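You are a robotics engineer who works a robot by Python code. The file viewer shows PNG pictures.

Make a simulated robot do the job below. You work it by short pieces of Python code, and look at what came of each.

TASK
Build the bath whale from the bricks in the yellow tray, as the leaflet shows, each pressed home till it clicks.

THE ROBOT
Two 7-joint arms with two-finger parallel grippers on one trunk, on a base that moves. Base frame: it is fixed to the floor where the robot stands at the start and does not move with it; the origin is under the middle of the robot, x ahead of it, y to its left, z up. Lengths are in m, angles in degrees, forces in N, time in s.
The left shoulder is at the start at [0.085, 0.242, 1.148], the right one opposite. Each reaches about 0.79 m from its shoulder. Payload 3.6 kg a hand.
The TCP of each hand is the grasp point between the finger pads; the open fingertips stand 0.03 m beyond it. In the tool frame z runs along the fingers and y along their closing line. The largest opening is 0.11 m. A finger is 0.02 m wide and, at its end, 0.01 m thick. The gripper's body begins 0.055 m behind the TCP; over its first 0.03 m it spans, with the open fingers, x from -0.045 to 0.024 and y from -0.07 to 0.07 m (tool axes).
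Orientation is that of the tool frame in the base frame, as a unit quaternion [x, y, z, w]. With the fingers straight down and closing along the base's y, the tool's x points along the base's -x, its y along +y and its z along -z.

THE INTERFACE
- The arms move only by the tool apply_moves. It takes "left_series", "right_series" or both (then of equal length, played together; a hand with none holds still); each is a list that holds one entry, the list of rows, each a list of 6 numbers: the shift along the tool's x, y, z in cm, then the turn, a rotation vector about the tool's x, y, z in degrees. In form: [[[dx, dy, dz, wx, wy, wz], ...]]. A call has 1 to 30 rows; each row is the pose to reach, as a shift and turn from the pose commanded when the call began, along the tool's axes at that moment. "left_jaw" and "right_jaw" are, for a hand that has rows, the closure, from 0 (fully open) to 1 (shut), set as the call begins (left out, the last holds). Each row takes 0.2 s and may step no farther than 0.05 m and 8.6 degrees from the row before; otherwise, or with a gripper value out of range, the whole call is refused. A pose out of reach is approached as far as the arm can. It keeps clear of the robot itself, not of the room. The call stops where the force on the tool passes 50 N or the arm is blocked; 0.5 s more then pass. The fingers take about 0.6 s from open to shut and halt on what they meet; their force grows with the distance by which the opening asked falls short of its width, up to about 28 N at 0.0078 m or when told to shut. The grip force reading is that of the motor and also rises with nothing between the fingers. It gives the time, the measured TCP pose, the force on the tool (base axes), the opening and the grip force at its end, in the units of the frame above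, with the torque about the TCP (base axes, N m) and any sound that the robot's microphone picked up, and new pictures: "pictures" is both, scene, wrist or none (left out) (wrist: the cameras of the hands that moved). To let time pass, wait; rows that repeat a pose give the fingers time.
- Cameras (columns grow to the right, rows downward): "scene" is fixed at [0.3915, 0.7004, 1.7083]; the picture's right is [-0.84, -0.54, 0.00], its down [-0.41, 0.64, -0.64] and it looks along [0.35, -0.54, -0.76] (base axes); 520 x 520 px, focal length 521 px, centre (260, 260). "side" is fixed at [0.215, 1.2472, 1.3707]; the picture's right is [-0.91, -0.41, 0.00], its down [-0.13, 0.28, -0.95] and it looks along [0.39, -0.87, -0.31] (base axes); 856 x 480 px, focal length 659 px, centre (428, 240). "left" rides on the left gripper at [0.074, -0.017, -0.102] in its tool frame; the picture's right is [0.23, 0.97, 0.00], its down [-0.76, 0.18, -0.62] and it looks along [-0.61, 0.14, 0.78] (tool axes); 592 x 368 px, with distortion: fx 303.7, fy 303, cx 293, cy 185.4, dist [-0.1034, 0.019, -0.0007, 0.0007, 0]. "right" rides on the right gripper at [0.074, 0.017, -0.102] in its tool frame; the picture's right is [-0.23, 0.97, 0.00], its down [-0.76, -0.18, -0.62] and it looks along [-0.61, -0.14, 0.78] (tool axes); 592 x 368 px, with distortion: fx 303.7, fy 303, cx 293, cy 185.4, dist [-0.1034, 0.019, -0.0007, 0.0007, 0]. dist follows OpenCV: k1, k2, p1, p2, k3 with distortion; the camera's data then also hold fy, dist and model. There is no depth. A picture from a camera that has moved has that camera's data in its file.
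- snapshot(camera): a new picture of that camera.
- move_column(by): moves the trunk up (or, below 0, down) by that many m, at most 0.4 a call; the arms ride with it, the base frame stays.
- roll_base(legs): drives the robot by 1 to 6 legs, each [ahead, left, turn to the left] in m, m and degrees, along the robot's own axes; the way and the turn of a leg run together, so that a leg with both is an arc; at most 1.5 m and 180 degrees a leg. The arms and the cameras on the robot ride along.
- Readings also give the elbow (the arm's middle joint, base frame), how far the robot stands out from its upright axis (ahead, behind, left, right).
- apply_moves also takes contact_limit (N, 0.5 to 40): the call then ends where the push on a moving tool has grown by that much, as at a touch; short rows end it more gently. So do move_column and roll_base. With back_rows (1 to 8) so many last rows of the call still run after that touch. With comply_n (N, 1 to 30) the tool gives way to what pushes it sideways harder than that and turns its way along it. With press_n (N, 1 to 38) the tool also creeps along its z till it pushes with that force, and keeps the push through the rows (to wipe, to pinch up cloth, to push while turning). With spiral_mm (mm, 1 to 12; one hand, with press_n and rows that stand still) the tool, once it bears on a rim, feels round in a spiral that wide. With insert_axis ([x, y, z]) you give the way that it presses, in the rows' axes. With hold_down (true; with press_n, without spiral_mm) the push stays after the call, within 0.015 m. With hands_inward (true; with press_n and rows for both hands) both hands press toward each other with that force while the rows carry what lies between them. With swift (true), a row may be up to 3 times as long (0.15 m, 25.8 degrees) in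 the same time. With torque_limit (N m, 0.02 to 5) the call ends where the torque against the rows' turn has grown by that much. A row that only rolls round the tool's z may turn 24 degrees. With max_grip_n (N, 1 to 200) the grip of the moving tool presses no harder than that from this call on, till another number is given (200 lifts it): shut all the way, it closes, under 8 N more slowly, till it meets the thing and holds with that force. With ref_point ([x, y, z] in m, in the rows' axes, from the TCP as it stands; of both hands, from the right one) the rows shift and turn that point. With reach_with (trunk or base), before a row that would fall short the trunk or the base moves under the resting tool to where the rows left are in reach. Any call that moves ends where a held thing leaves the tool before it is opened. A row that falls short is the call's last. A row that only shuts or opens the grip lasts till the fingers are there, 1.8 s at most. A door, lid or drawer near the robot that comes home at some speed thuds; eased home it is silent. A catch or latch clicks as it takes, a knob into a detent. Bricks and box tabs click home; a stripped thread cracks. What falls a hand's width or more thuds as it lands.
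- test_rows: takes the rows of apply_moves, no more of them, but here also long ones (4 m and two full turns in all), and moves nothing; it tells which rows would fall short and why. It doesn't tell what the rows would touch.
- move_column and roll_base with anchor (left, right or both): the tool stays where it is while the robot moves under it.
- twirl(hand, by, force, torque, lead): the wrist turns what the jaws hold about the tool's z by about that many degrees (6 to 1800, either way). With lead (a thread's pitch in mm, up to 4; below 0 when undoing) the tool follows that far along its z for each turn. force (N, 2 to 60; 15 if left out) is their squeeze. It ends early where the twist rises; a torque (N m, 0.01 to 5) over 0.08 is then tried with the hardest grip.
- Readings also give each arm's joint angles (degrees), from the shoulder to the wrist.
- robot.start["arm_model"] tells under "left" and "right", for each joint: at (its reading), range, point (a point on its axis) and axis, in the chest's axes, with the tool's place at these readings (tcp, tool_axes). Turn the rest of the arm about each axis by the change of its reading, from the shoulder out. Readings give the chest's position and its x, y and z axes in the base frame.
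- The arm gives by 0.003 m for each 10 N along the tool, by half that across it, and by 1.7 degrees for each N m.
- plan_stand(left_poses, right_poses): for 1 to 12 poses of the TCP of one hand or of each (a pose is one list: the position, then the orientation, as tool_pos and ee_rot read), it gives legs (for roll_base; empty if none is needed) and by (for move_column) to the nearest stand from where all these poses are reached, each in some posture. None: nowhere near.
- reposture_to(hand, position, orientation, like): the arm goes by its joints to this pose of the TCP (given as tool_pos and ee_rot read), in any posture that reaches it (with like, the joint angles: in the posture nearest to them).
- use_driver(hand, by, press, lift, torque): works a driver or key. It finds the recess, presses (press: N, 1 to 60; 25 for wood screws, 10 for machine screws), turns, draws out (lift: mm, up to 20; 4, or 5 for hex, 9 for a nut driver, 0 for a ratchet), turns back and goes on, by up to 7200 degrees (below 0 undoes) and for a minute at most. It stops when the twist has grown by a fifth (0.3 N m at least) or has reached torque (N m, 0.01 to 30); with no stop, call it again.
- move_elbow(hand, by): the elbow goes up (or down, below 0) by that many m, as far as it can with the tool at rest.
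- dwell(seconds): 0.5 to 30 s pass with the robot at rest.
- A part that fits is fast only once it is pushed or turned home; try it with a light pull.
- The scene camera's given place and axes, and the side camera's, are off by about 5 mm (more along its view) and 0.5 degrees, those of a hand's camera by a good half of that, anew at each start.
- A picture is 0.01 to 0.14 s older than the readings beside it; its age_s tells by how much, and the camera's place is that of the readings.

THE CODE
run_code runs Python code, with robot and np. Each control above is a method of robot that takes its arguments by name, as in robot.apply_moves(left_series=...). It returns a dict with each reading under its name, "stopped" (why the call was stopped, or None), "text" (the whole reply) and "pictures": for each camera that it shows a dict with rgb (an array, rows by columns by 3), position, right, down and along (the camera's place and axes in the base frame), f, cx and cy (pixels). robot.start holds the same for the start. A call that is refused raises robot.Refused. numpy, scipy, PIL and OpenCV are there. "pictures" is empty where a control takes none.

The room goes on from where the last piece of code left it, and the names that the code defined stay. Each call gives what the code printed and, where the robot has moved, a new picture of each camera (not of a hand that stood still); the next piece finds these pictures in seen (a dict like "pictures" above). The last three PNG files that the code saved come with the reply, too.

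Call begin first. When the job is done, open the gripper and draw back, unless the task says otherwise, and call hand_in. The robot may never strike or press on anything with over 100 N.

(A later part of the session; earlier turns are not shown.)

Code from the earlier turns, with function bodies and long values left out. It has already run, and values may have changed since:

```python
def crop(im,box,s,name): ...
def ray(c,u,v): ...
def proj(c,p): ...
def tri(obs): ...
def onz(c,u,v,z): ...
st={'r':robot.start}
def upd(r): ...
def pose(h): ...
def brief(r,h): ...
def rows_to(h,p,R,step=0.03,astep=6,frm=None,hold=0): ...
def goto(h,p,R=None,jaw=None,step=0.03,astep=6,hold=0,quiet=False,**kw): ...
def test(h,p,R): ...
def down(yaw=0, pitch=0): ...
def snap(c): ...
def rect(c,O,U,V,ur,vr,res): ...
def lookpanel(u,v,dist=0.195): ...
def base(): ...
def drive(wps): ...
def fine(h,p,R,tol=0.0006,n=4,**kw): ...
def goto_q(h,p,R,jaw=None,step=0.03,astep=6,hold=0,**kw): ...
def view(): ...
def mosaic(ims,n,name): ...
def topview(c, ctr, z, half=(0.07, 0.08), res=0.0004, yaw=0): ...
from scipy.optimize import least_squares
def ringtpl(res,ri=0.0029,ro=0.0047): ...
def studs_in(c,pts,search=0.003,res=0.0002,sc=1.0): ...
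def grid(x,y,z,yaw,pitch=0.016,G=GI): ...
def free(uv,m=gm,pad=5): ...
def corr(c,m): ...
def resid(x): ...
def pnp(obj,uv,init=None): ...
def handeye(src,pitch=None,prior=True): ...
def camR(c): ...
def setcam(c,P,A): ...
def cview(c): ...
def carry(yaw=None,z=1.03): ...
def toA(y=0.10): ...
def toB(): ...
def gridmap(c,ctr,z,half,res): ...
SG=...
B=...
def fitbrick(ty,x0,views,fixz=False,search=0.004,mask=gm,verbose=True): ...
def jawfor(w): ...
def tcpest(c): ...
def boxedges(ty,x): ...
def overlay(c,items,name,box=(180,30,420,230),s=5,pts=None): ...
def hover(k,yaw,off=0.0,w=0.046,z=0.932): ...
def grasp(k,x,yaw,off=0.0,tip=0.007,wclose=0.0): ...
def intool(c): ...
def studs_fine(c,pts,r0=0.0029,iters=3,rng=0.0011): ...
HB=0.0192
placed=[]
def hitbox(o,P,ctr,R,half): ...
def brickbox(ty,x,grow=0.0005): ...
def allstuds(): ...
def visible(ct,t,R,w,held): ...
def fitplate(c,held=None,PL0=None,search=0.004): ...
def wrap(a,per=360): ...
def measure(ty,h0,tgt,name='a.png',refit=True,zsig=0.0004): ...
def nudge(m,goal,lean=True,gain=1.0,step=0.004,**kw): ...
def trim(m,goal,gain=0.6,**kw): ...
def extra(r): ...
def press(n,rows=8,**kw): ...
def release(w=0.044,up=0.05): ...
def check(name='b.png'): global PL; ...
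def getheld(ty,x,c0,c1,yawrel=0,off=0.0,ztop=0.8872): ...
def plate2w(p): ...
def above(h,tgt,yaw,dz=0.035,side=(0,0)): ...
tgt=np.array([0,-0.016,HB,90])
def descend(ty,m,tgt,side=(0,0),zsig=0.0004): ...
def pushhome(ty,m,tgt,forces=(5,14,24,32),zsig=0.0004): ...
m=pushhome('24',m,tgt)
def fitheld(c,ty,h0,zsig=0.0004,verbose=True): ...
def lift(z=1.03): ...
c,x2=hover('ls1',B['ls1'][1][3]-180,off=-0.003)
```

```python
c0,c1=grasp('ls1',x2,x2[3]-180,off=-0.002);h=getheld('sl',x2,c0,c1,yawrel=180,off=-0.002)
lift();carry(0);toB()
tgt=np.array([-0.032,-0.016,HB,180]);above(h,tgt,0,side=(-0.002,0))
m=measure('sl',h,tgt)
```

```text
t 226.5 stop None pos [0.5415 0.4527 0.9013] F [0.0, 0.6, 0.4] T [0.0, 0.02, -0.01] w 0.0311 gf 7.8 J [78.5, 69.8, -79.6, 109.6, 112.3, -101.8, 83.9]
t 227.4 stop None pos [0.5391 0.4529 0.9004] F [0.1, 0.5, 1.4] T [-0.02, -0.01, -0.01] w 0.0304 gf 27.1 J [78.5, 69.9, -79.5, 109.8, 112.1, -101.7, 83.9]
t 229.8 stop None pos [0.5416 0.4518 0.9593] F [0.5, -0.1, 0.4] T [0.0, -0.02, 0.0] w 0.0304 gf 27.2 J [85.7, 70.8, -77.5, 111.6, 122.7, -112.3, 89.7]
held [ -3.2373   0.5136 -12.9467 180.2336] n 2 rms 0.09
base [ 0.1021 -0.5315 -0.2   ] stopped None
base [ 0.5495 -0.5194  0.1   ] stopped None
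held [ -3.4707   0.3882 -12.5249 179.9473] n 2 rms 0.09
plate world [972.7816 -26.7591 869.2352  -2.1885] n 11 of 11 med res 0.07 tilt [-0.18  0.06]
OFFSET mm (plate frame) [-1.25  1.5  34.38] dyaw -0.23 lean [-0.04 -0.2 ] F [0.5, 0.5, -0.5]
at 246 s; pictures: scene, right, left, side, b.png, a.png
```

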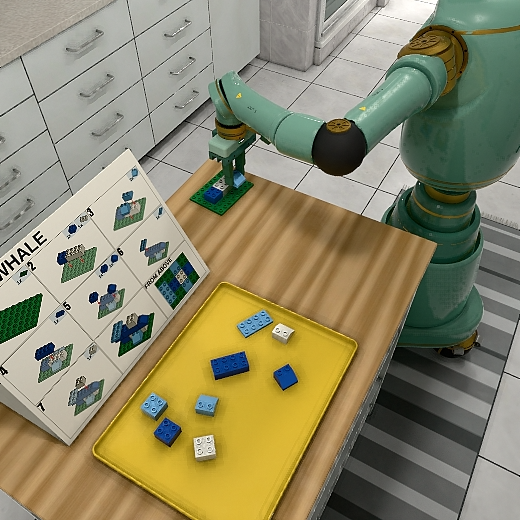

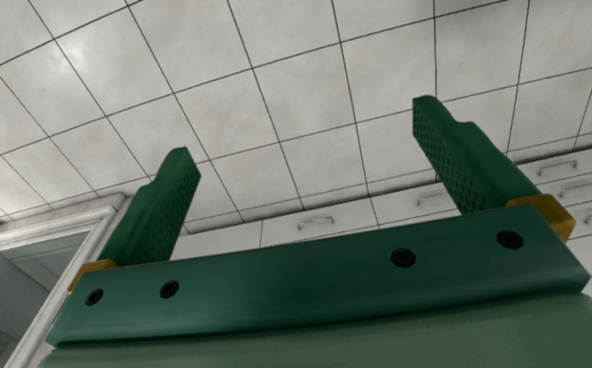

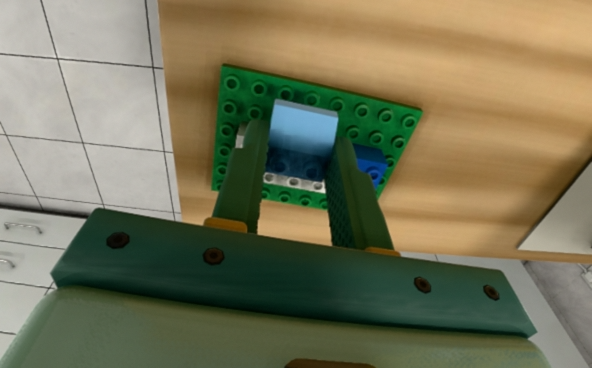

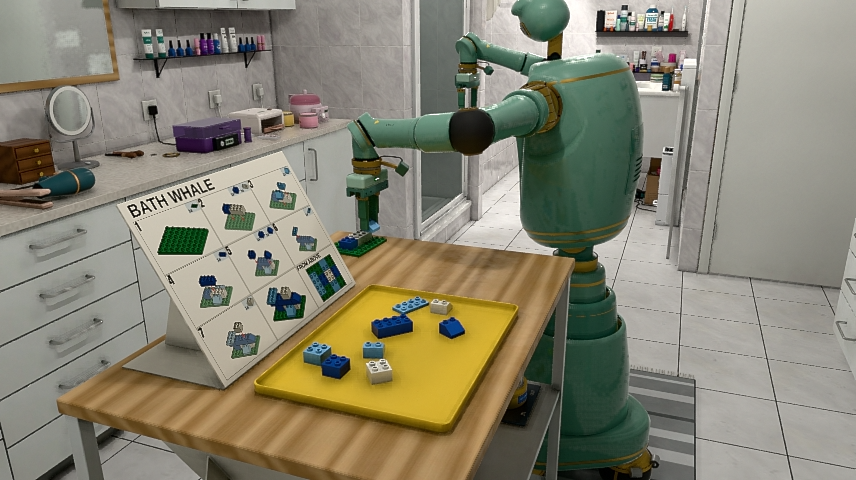

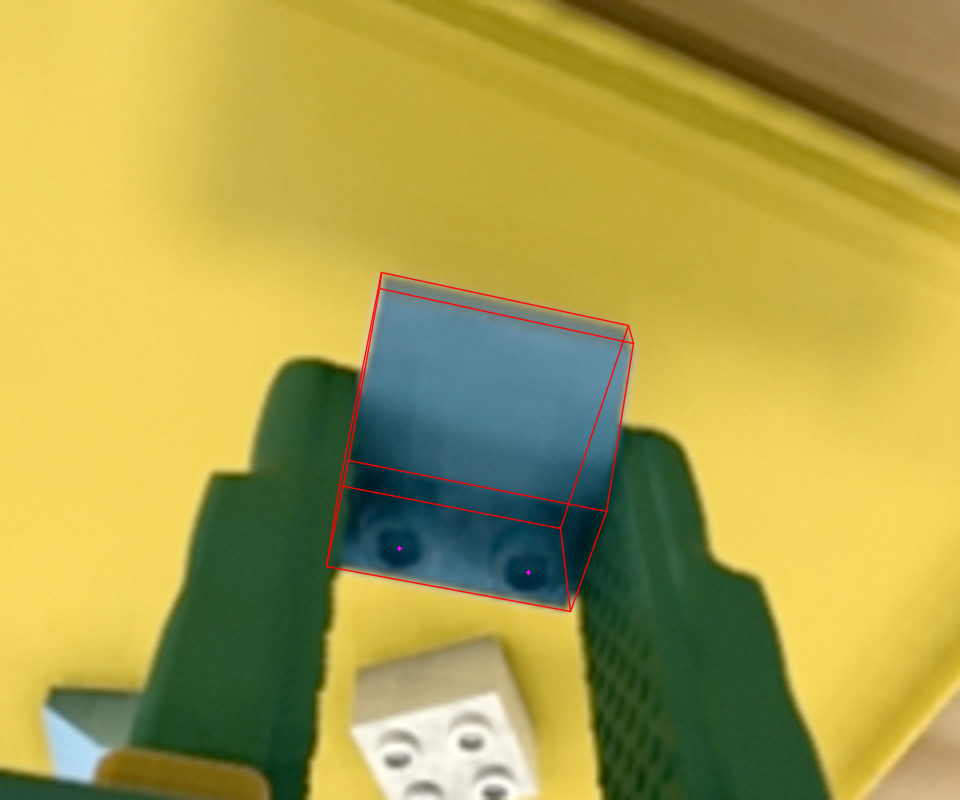

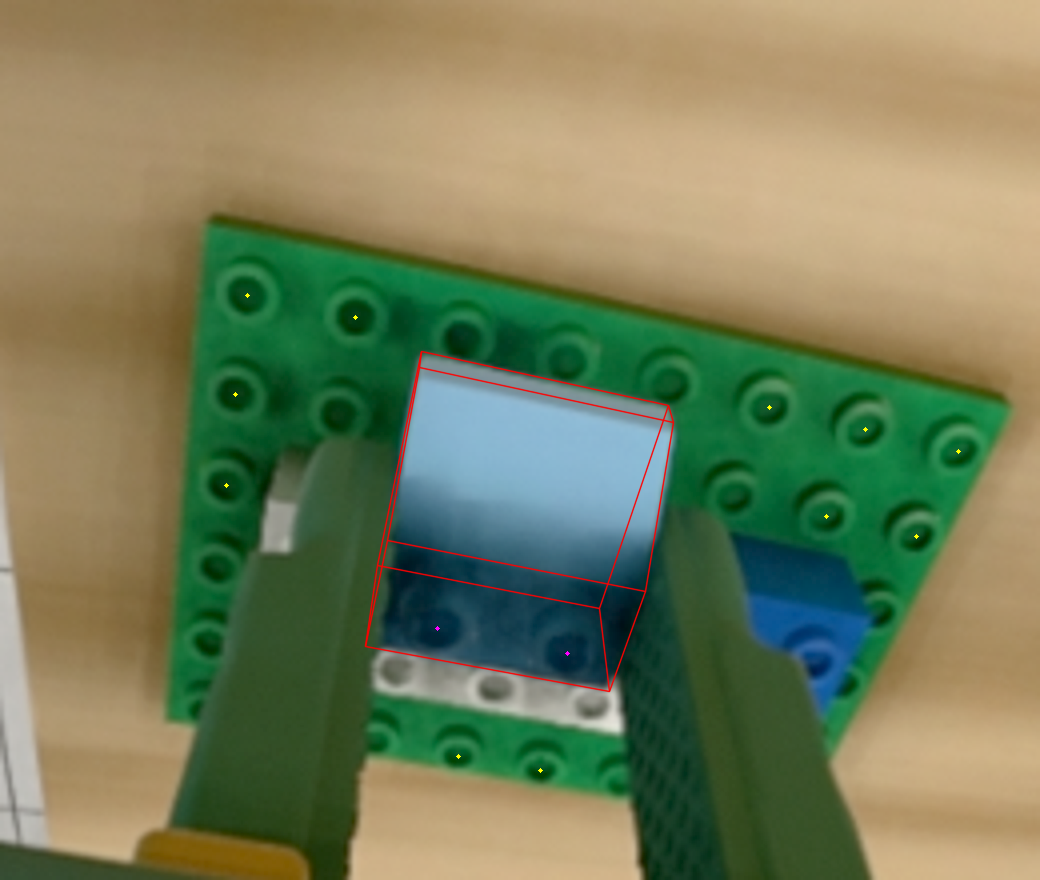

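```python
m=descend('sl',m,tgt,side=(-0.002,0))
```

```text
held [ -3.6419   0.3901 -12.2852 179.9751] n 2 rms 0.05
plate world [972.2193 -27.2988 871.2314  -2.0844] n 12 of 12 med res 0.09 tilt [-0.21  0.01]
OFFSET mm (plate frame) [-2.78 -0.18 24.14] dyaw -0.21 lean [-0.01 -0.17] F [0.3, -0.4, 0.2]
held [ -3.6514   0.4016 -12.2697 179.9212] n 2 rms 0.04
plate world [973.0757 -27.1274 869.9389  -2.1392] n 12 of 12 med res 0.10 tilt [-0.14 -0.04]
OFFSET mm (plate frame) [-1.79 -0.77 15.85] dyaw 0.17 lean [ 0.03 -0.09] F [-0.1, -0.2, 0.0]
held [ -3.3151   0.414  -12.7613 180.0307] n 2 rms 0.06
plate world [971.787  -26.2819 870.5536  -2.1424] n 12 of 12 med res 0.06 tilt [-0.18  0.1 ]
OFFSET mm (plate frame) [-0.63  0.18  5.99] dyaw 0.28 lean [-0.05 -0.14] F [0.0, -0.1, 0.7]
held [ -3.4131   0.4288 -12.5779 180.1012] n 2 rms 0.04
plate world [972.5435 -27.489  869.8685  -2.126 ] n 13 of 13 med res 0.08 tilt [-0.18  0.06]
OFFSET mm (plate frame) [-0.72 -0.34  6.28] dyaw -0.13 lean [-0.   -0.17] F [0.4, -0.7, 0.0]
held [ -3.4132   0.3987 -12.6145 180.0626] n 2 rms 0.02
plate world [972.3493 -27.2314 870.1504  -2.0962] n 13 of 13 med res 0.08 tilt [-0.16  0.01]
OFFSET mm (plate frame) [-0.34 -0.35  5.8 ] dyaw -0.20 lean [ 0.05 -0.14] F [-0.7, -0.2, 0.8]
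held [ -3.6104   0.4063 -12.3441 180.0009] n 2 rms 0.02
plate world [972.354  -27.2402 870.1245  -2.111 ] n 14 of 14 med res 0.08 tilt [-0.17  0.05]
OFFSET mm (plate frame) [-0.53 -0.29  6.07] dyaw -0.24 lean [ 0.01 -0.16] F [-0.1, -0.7, -0.6]
held [ -3.3641   0.424  -12.6434 179.9517] n 2 rms 0.05
plate world [973.1366 -26.7593 870.4037  -2.0042] n 14 of 14 med res 0.11 tilt [-0.19  0.05]
OFFSET mm (plate frame) [0.49 0.25 5.22] dyaw 0.06 lean [ 0.04 -0.17] F [0.2, 0.2, 1.0]
held [ -3.4033   0.4159 -12.6071 180.036 ] n 2 rms 0.03
plate world [973.3709 -27.0822 870.9207  -2.0206] n 13 of 13 med res 0.08 tilt [-0.24 -0.  ]
OFFSET mm (plate frame) [-0.6   0.58  5.86] dyaw 0.15 lean [ 0.08 -0.2 ] F [0.6, 0.7, 0.5]
held [ -3.4365   0.402  -12.5266 179.908 ] n 2 rms 0.02
plate world [972.2463 -26.9735 870.5531  -1.9801] n 14 of 14 med res 0.06 tilt [-0.21  0.04]
OFFSET mm (plate frame) [0.21 0.55 5.15] dyaw 0.01 lean [ 0.05 -0.19] F [-0.4, 1.4, 0.4]
held [ -3.4874   0.3754 -12.4882 179.9891] n 2 rms 0.03
plate world [972.8626 -27.9752 870.2976  -1.9474] n 12 of 12 med res 0.08 tilt [-0.23  0.05]
OFFSET mm (plate frame) [-0.02  0.07  3.91] dyaw 0.02 lean [ 0.04 -0.19] F [-0.1, 0.1, 0.8]
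held [ -3.4101   0.4254 -12.6057 180.1142] n 2 rms 0.04
plate world [972.8783 -27.9826 870.2864  -1.9683] n 12 of 12 med res 0.09 tilt [-0.25  0.05]
OFFSET mm (plate frame) [0.05 0.11 3.8 ] dyaw 0.17 lean [ 0.04 -0.21] F [0.0, 0.0, 0.6]
at 259 s; pictures: scene, left, side, a.png
```

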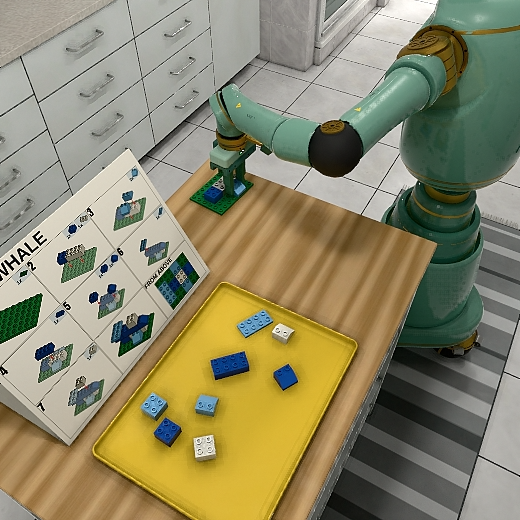

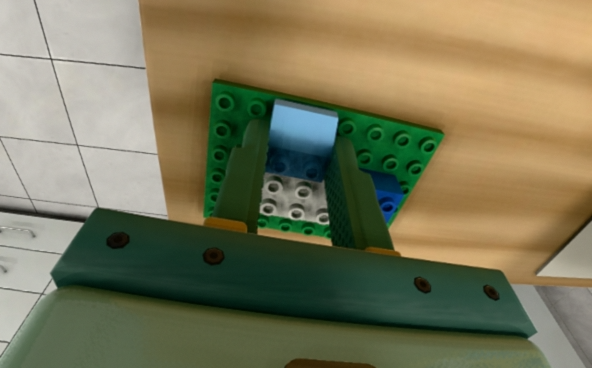

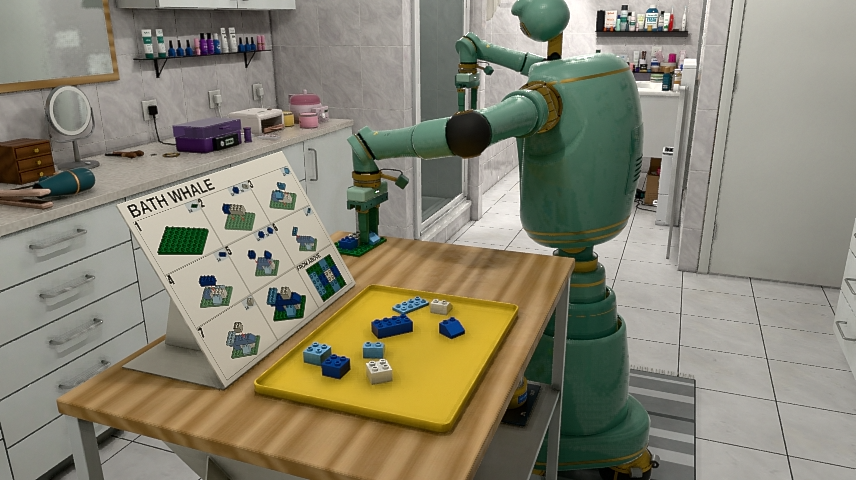

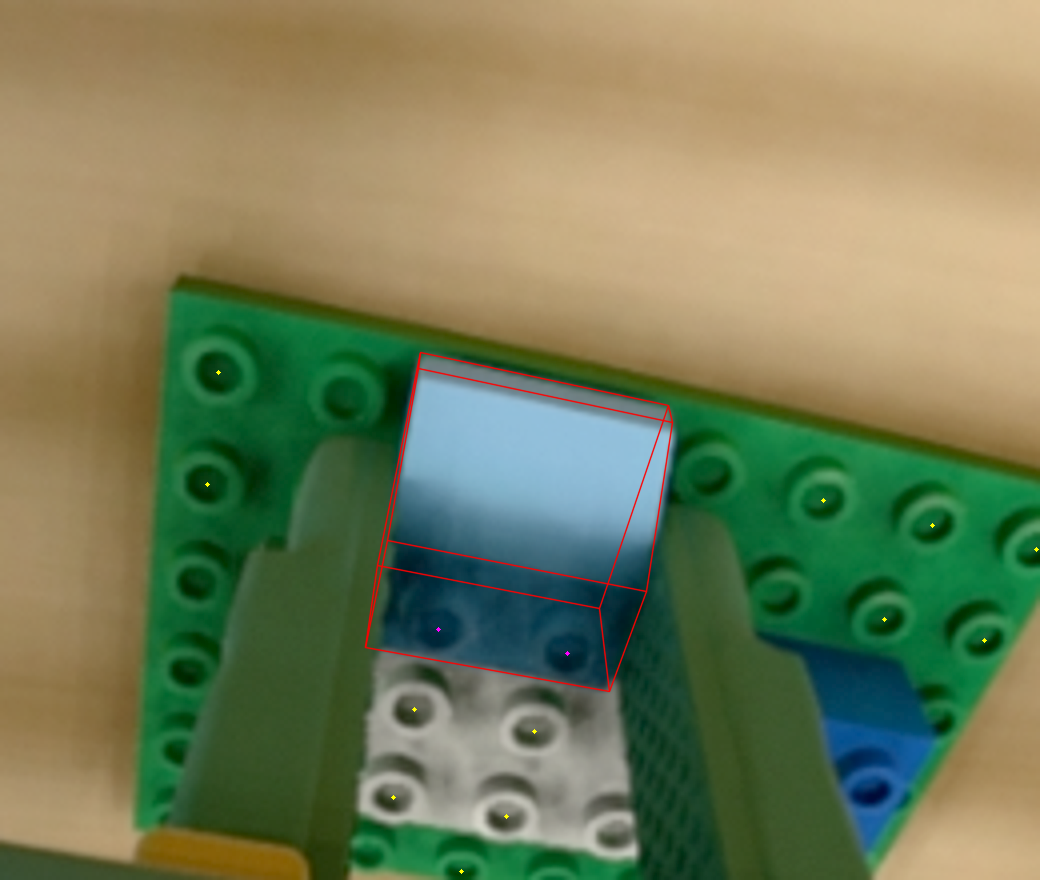

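```python
m=pushhome('sl',m,tgt,forces=(5,16,22))
```

```text
press 5 F [1.8, 0.4, 5.7] T [-0.05, -0.04, 0.02] z 0.9048 stop None
held [ -3.407    0.4427 -12.598  179.9765] n 2 rms 0.05
plate world [972.699  -28.0772 870.0377  -2.003 ] n 11 of 11 med res 0.12 tilt [-0.21  0.01]
OFFSET mm (plate frame) [0.05 0.19 3.19] dyaw 0.05 lean [-0.1  -0.18] F [1.8, 0.1, 5.9]
press 16 F [-2.0, 0.8, 15.3] T [-0.06, 0.16, -0.03] z 0.9025 stop None
   >> heard: click
held [ -3.4601   0.4065 -12.5568 180.0115] n 1 rms 0.00
plate world [973.4018 -28.5195 870.3054  -1.7661] n 11 of 11 med res 0.08 tilt [-0.18  0.02]
OFFSET mm (plate frame) [-0.06  0.13  0.34] dyaw -0.00 lean [0.06 0.02] F [-1.1, 1.5, 14.8]
at 264 s; pictures: scene, left, side, a.png
```

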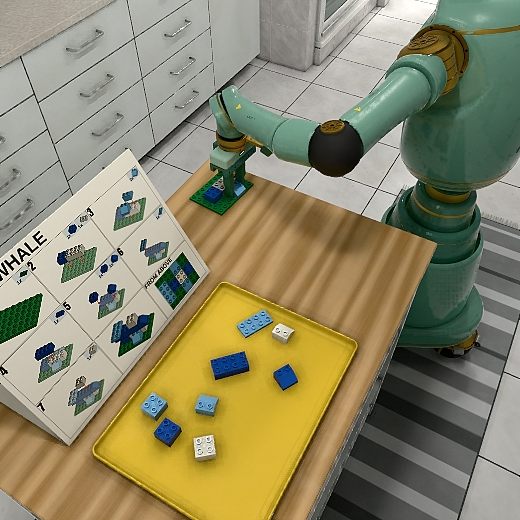

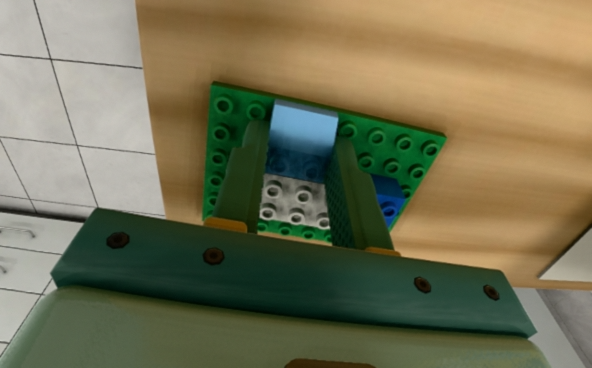

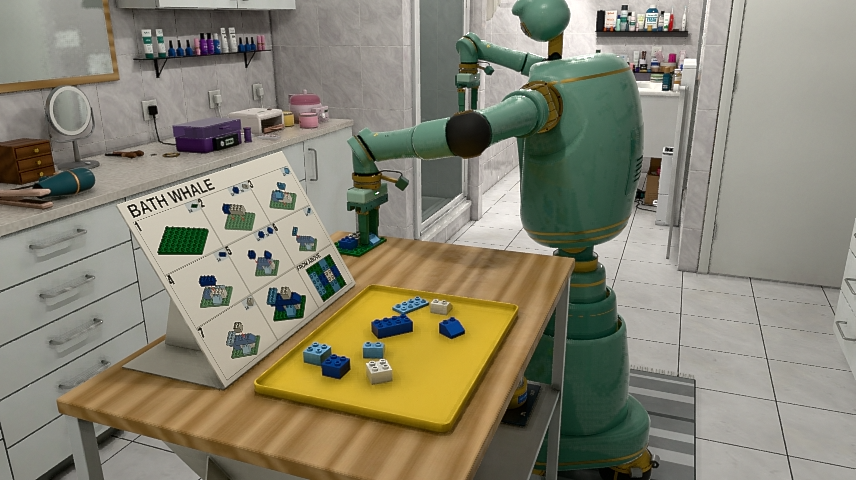

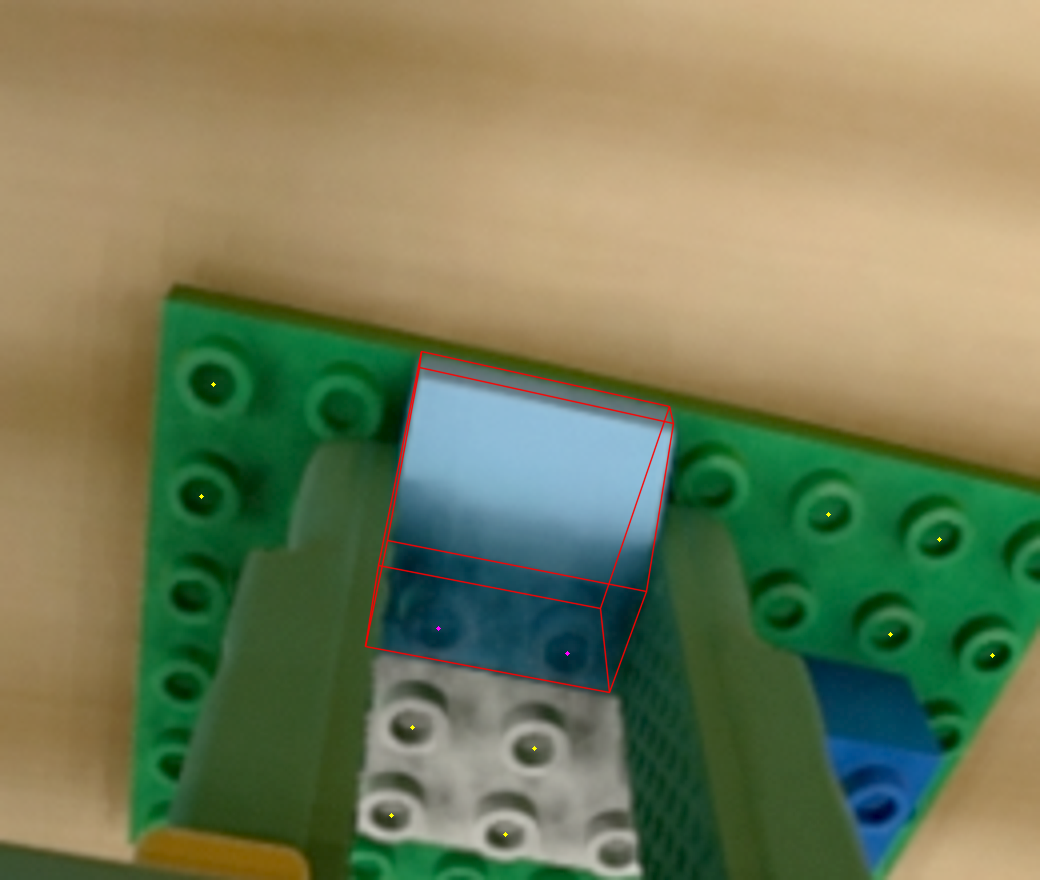

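```python
release();placed.append(('sl',tgt.copy()));f=check()
lift();carry(-20);toA()
c,x2=hover('ls2',B['ls2'][1][3],off=-0.002)
```

```text
press 2 F [-0.1, -0.1, 2.2] T [0.02, 0.05, -0.02] z 0.9026 stop None
open 0.0445 [0.3, 0.3, -0.5]
plate world [973.0034 -27.7352 871.1687  -1.9079] n 24 of 24 med res 0.08 tilt [-0.22  0.03]
res of brick studs [0.14 0.07 0.09 0.1  0.12 0.11 0.2  0.24]
base [ 0.1022 -0.5277  0.5   ] stopped None
base [ 0.1223  0.1007 -1.2   ] stopped None
[  0.6767   0.4295   0.8878 -69.1734] n [2] rms 0.00
tcp [0.6742 0.4324 0.9316] brick in tool [-0.0038  0.0013  0.0437] J [71.4, 43.7, -52.7, 78.5, 113.4, -129.1, 4.7] w 0.0455
at 285 s; pictures: scene, right, left, side, b.png, a.png
```

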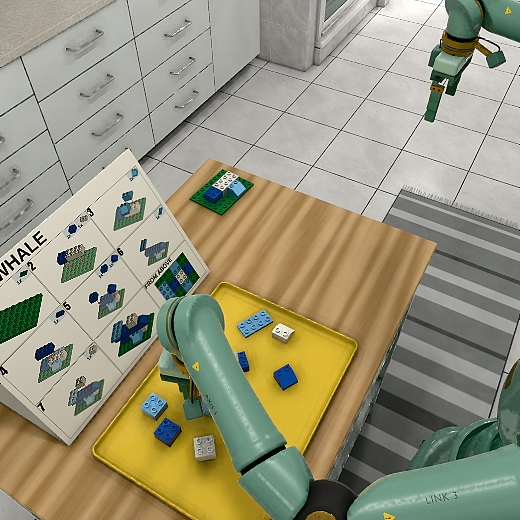

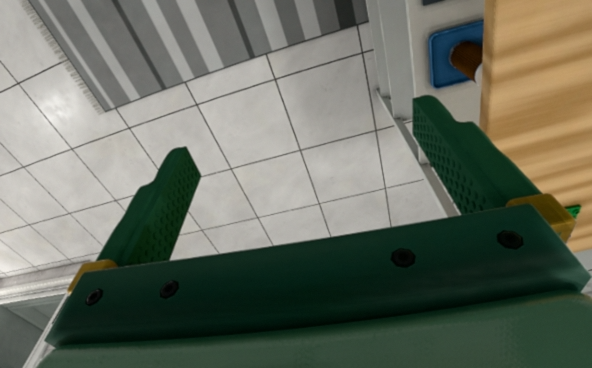

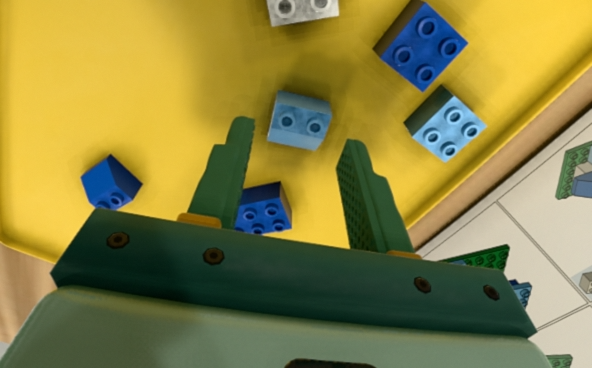

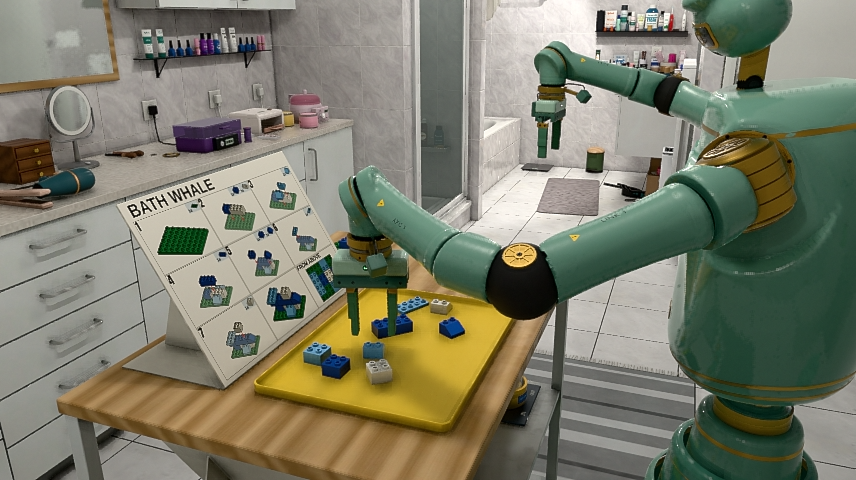

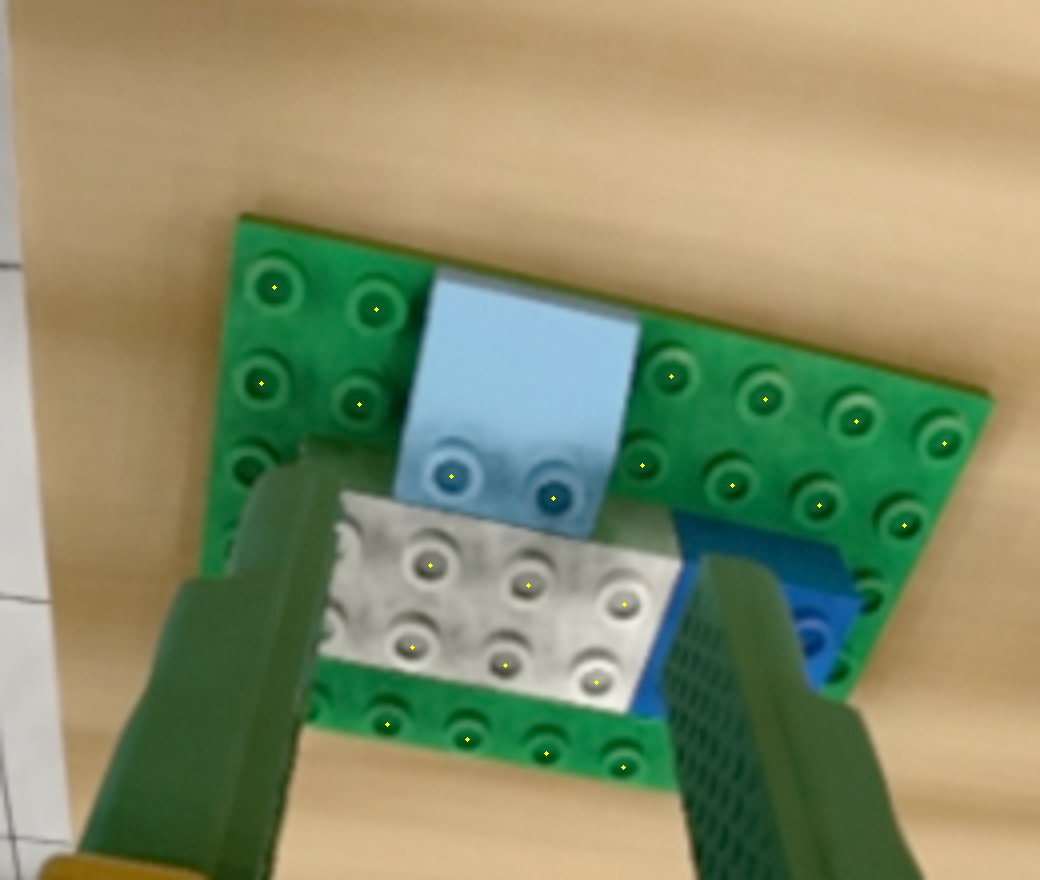

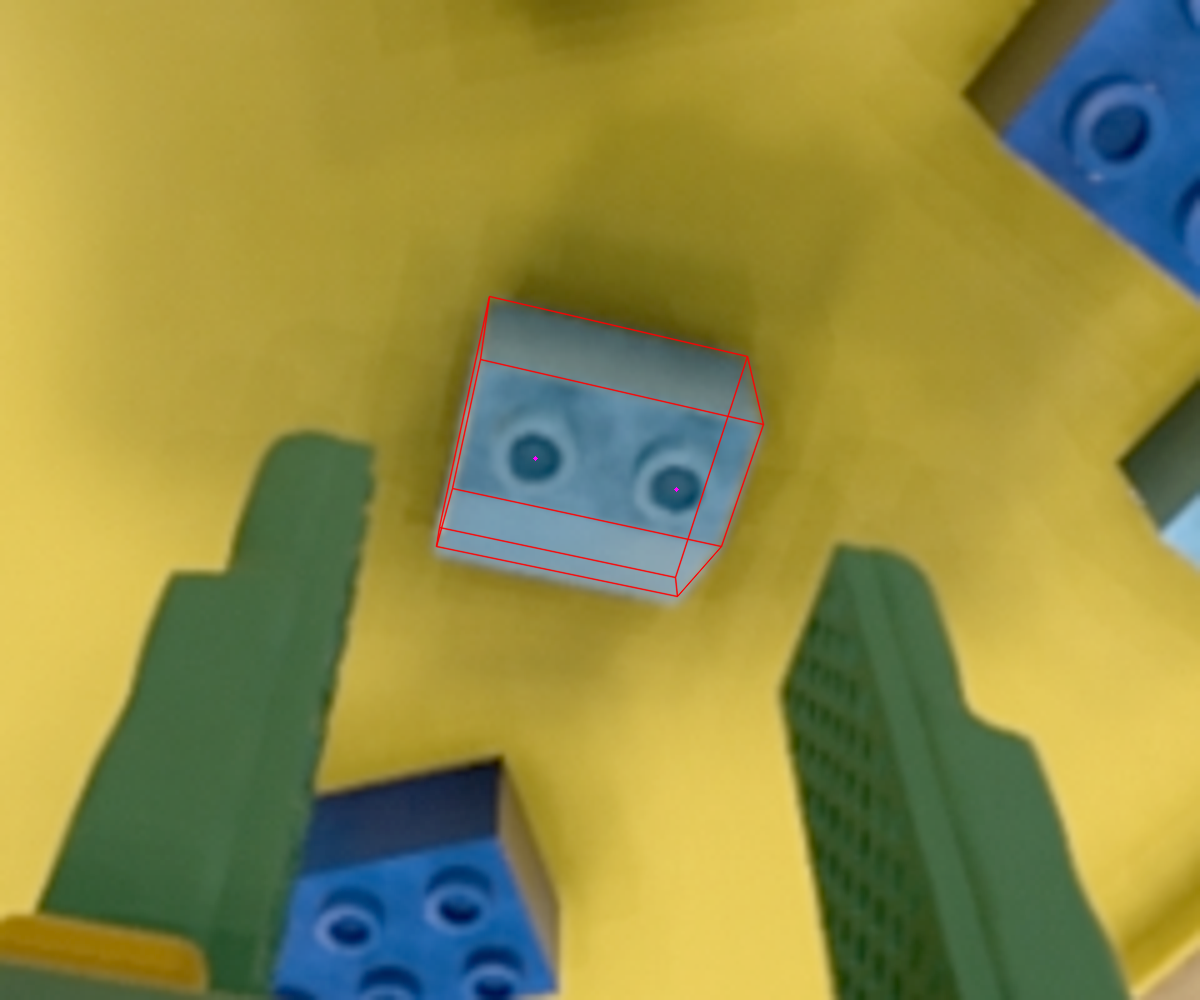

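```python
print(st['r']['left_elbow'])
def elbow_up(z=1.17):
    e=st['r']['left_elbow'][2]
    if e<z-0.03:
        r=upd(robot.move_elbow(hand='left',by=float(z-e)));print('elbow',r['left_elbow'],r['left_joint angles'],r['stopped'])
elbow_up(1.13)
c,x2=hover('ls2',B['ls2'][1][3],off=-0.002)
c0,c1=grasp('ls2',x2,x2[3],off=-0.002);h=getheld('sl',x2,c0,c1,yawrel=0,off=-0.002)
lift();carry(0);elbow_up();toB()
tgt=np.array([0.032,-0.016,HB,0]);above(h,tgt,0,side=(0.002,0))
m=measure('sl',h,tgt);print(st['r']['left_elbow'])
```

```text
[0.4328, 0.5333, 1.0634]
elbow [0.4364, 0.5539, 1.1223] [91.2, 49.1, -85.6, 78.9, 119.3, -106.7, -4.0] None
[  0.6769   0.4292   0.8878 -69.2252] n [2] rms 0.01
tcp [0.6753 0.4294 0.9316] brick in tool [-0.0008  0.0015  0.0438] J [90.9, 48.9, -85.1, 78.9, 119.3, -106.9, -3.5] w 0.0455
t 295.2 stop None pos [0.6758 0.4309 0.9007] F [-0.1, 0.2, 0.0] T [0.02, 0.0, -0.05] w 0.0311 gf 7.5 J [87.0, 48.3, -84.6, 77.7, 115.2, -102.6, -6.7]
t 296.1 stop None pos [0.6747 0.4306 0.9005] F [-0.2, -0.3, 0.7] T [-0.01, -0.02, 0.01] w 0.0304 gf 25.7 J [87.0, 48.5, -84.6, 78.0, 115.1, -102.5, -6.7]
t 298.6 stop None pos [0.6763 0.4286 0.9614] F [-0.6, -0.6, 0.0] T [0.01, -0.02, -0.02] w 0.0304 gf 27.1 J [93.9, 48.9, -84.4, 78.9, 122.7, -111.3, -2.2]
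held [  2.3572   0.4571 -12.912    0.0424] n 2 rms 0.04
base [ 0.1061 -0.5394  0.    ] stopped None
base [ 0.5597 -0.5244  0.4   ] stopped None
held [  2.2713   0.4433 -12.6471   0.2175] n 2 rms 0.07
plate world [972.7928 -27.4391 870.414   -2.0939] n 27 of 28 med res 0.09 tilt [-0.24  0.16]
OFFSET mm (plate frame) [-1.72 -1.44 37.78] dyaw 0.47 lean [-0.27 -0.33] F [-0.3, 0.0, 0.0]
[0.7205, 0.0255, 1.1544]
at 317 s; pictures: scene, right, left, side, b.png, a.png
```

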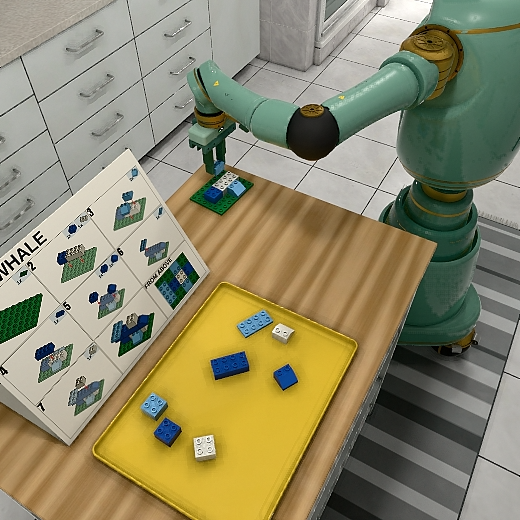

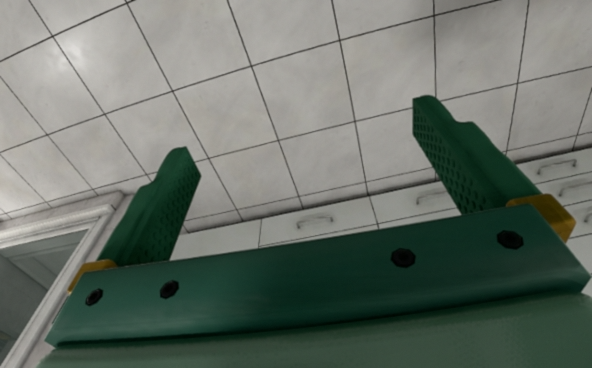

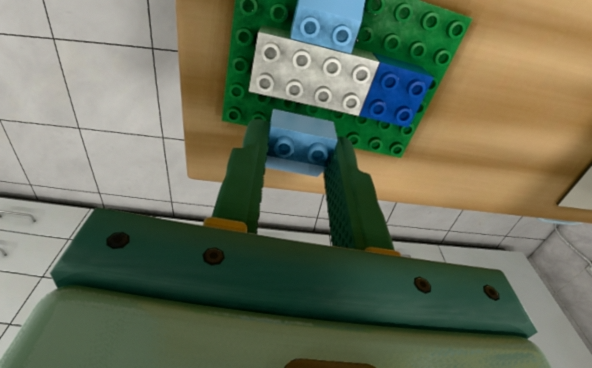

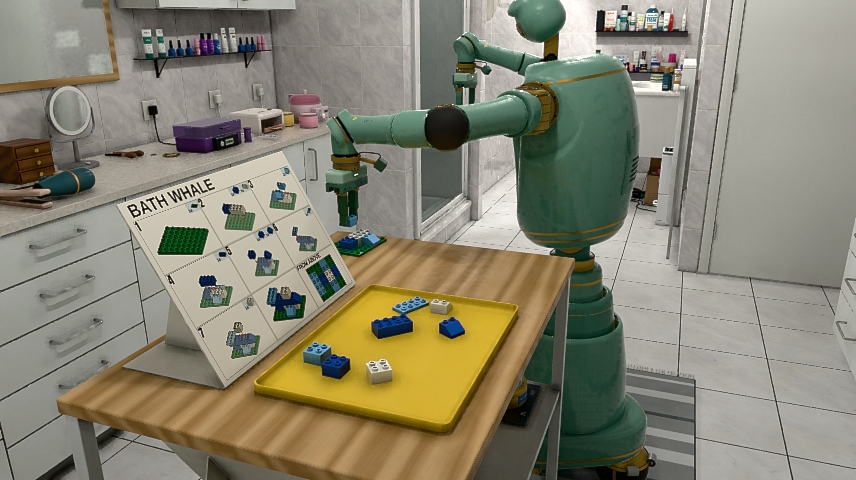

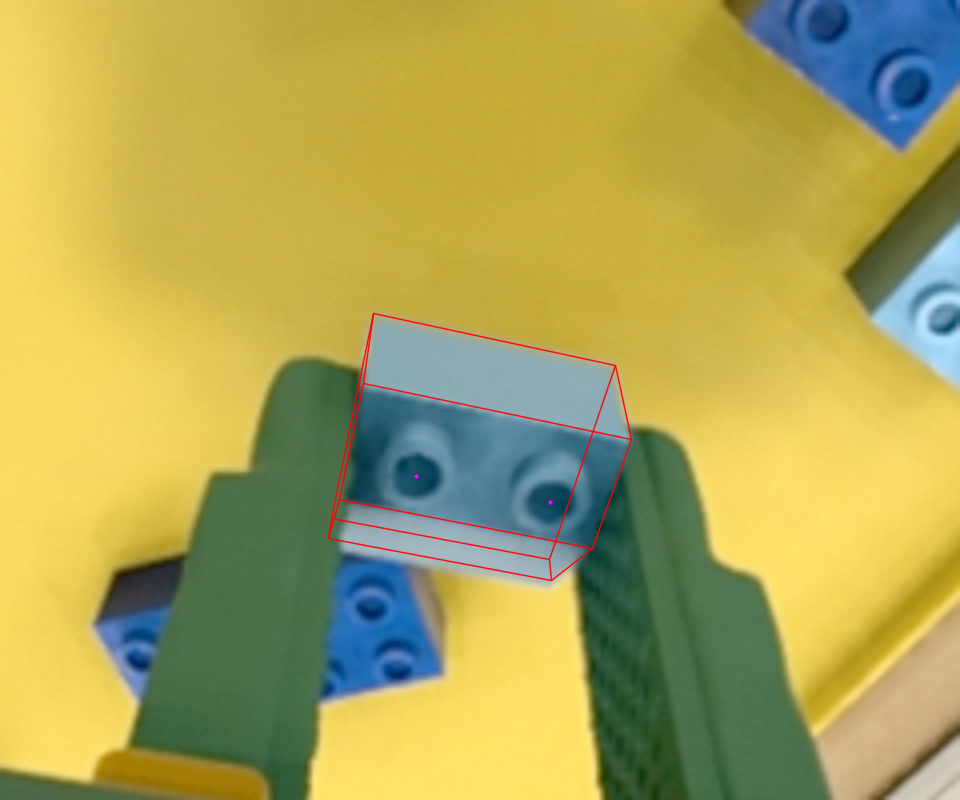

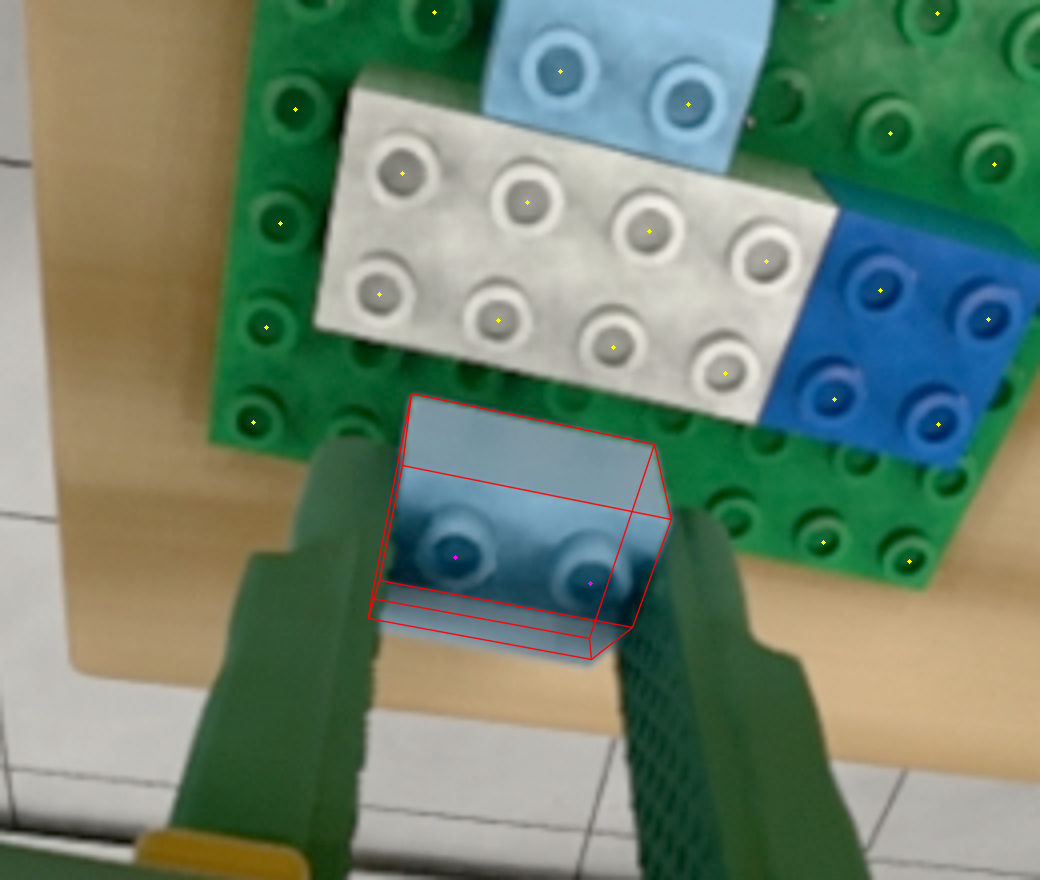

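```python
def entered(m): return np.hypot(*m['d'][:2])<0.0007 and m['d'][2]<0.0046 and abs(m['dyaw'])<0.6
m=descend('sl',m,tgt,side=(0.002,0))
if entered(m): m=pushhome('sl',m,tgt,forces=(5,16,22))
```

```text
held [  2.1611   0.4316 -12.5303   0.2606] n 2 rms 0.07
plate world [972.1575 -27.5474 869.7266  -1.9757] n 25 of 26 med res 0.12 tilt [-0.19  0.23]
OFFSET mm (plate frame) [ 3.69 -1.   24.63] dyaw 0.06 lean [0.22 0.03] F [1.0, -0.4, -0.9]
held [  2.1725   0.4445 -12.5665   0.1799] n 2 rms 0.07
plate world [972.9195 -27.4437 870.6145  -1.9452] n 25 of 25 med res 0.11 tilt [-0.31  0.2 ]
OFFSET mm (plate frame) [ 2.46  1.3  13.69] dyaw -0.01 lean [ 0.22 -0.  ] F [1.3, -0.2, 0.7]
held [  2.2357   0.4339 -12.6159   0.1071] n 2 rms 0.05
plate world [972.849  -27.7106 870.8402  -1.9433] n 27 of 27 med res 0.11 tilt [-0.2  0.2]
OFFSET mm (plate frame) [2.36 0.24 7.52] dyaw -0.09 lean [0.25 0.04] F [-0.1, 0.4, 0.4]
held [  2.2239   0.443  -12.6241   0.154 ] n 2 rms 0.07
plate world [972.5676 -27.244  870.0295  -1.9597] n 27 of 27 med res 0.12 tilt [-0.22  0.22]
OFFSET mm (plate frame) [ 0.95 -0.15  5.37] dyaw -0.05 lean [0.23 0.06] F [0.2, 0.4, -0.1]
held [  2.2174   0.4416 -12.6069   0.1776] n 2 rms 0.08
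plate world [971.6014 -27.8436 870.9842  -2.296 ] n 28 of 28 med res 0.11 tilt [-0.3   0.16]
OFFSET mm (plate frame) [-0.32 -0.06  5.9 ] dyaw 0.26 lean [0.25 0.02] F [0.1, -0.7, -0.4]
held [  2.233    0.4425 -12.6041   0.1654] n 2 rms 0.07
plate world [971.5703 -27.7452 869.6931  -2.2427] n 28 of 28 med res 0.11 tilt [-0.32  0.16]
OFFSET mm (plate frame) [-0.18 -0.64  4.88] dyaw 0.23 lean [0.26 0.01] F [-0.1, 0.7, -0.2]
held [  2.2071   0.4483 -12.5374   0.1113] n 2 rms 0.05
plate world [972.5633 -27.0959 870.0671  -2.5545] n 28 of 28 med res 0.10 tilt [-0.23  0.12]
OFFSET mm (plate frame) [0.01 0.15 3.8 ] dyaw 0.15 lean [0.11 0.29] F [-0.6, 0.6, 1.3]
press 5 F [0.3, -1.9, 3.5] T [-0.01, 0.0, 0.01] z 0.9054 stop None
held [  2.1769   0.4383 -12.5157   0.1475] n 2 rms 0.06
plate world [973.413  -27.6654 870.9555  -2.5937] n 28 of 28 med res 0.09 tilt [-0.2   0.17]
OFFSET mm (plate frame) [-0.02  0.17  3.45] dyaw 0.19 lean [0.06 0.41] F [0.6, -1.1, 3.5]
press 16 F [-2.5, -0.8, 16.3] T [0.1, 0.08, -0.03] z 0.9025 stop None
   >> heard: click
held [  2.1404   0.4358 -12.5235   0.3346] n 2 rms 0.12
plate world [972.9445 -27.934  870.7351  -2.6481] n 28 of 28 med res 0.12 tilt [-0.17  0.19]
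OFFSET mm (plate frame) [-0.    0.16  0.38] dyaw 0.42 lean [-0.14  0.07] F [-2.1, -0.3, 16.2]
at 332 s; pictures: scene, left, side, a.png
```

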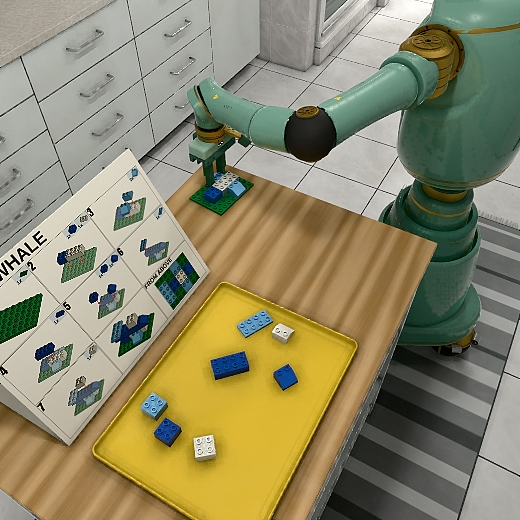

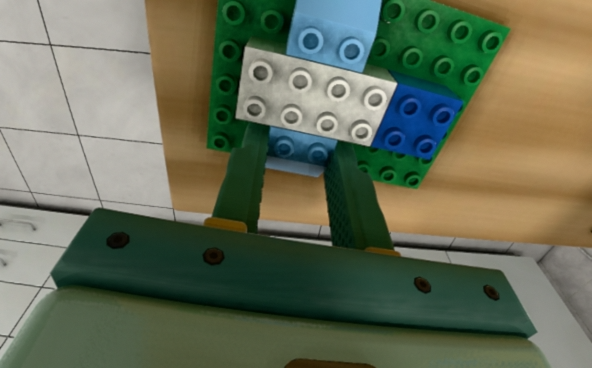

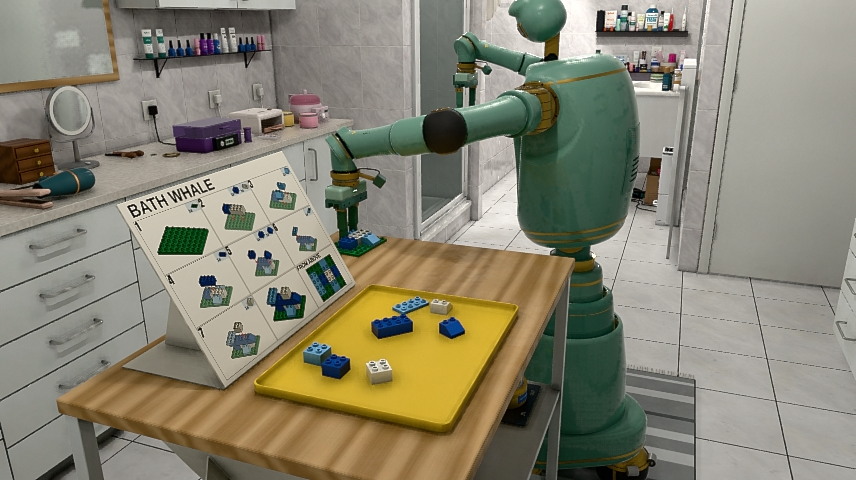

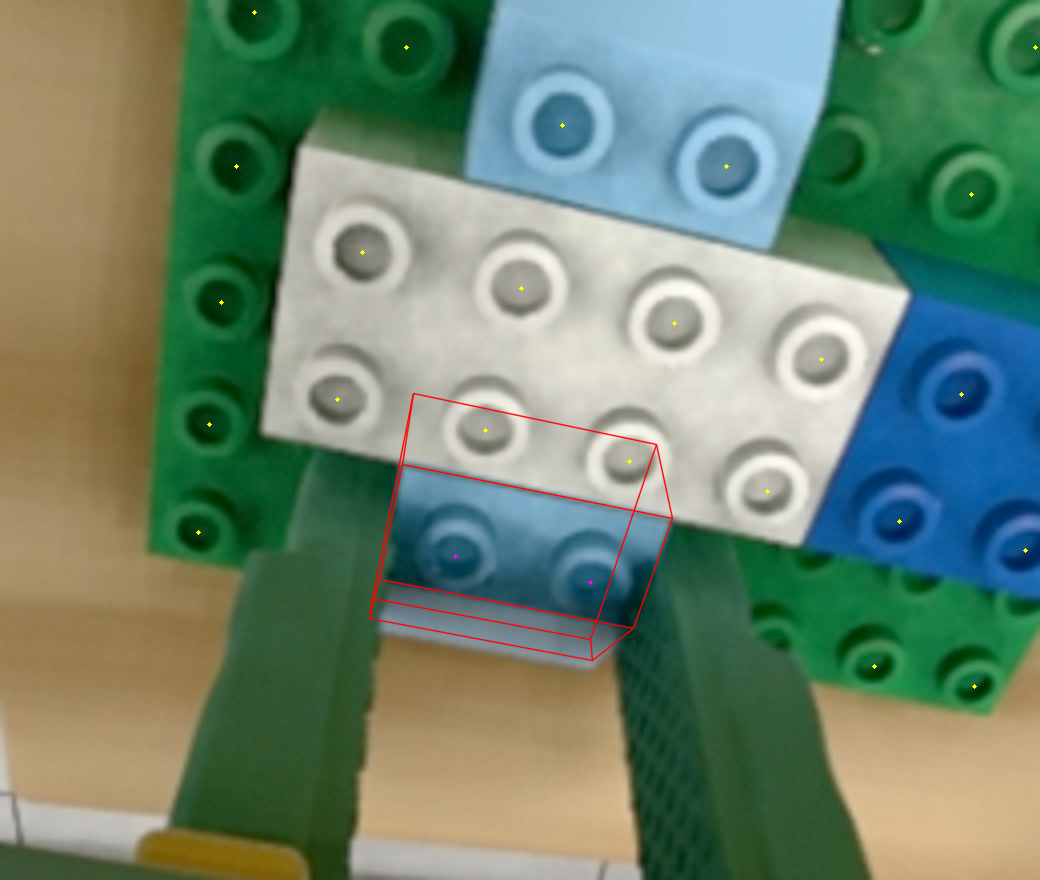

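```python
release();placed.append(('sl',tgt.copy()));f=check()
lift();carry(0);elbow_up();toA()
c,x2=hover('b24',B['b24'][1][3]);print(st['r']['left_elbow'])
```

```text
press 2 F [-0.8, -0.4, 2.5] T [0.13, -0.08, 0.04] z 0.9034 stop None
open 0.0446 [-0.7, -0.7, -0.1]
plate world [973.5367 -26.2877 871.5947  -2.5482] n 31 of 31 med res 0.09 tilt [-0.27  0.13]
res of brick studs [0.22 0.17 0.07 0.01 0.08 0.11 0.03 0.02 0.09 0.14 0.13 0.09 0.15 0.15 0.15 0.21]
base [ 0.1033 -0.527   0.5   ] stopped None
base [0.1085 0.0826 0.6   ] stopped None
[ 0.686   0.3482  0.8877 49.6302] n [8] rms 0.22
tcp [0.6863 0.3476 0.9319] brick in tool [-0.0004  0.0006  0.0442] J [97.1, 34.9, -96.8, 69.1, 122.4, -99.3, 112.9] w 0.0454
[0.4557, 0.4806, 1.1494]
at 352 s; pictures: scene, right, left, side, b.png, a.png
```

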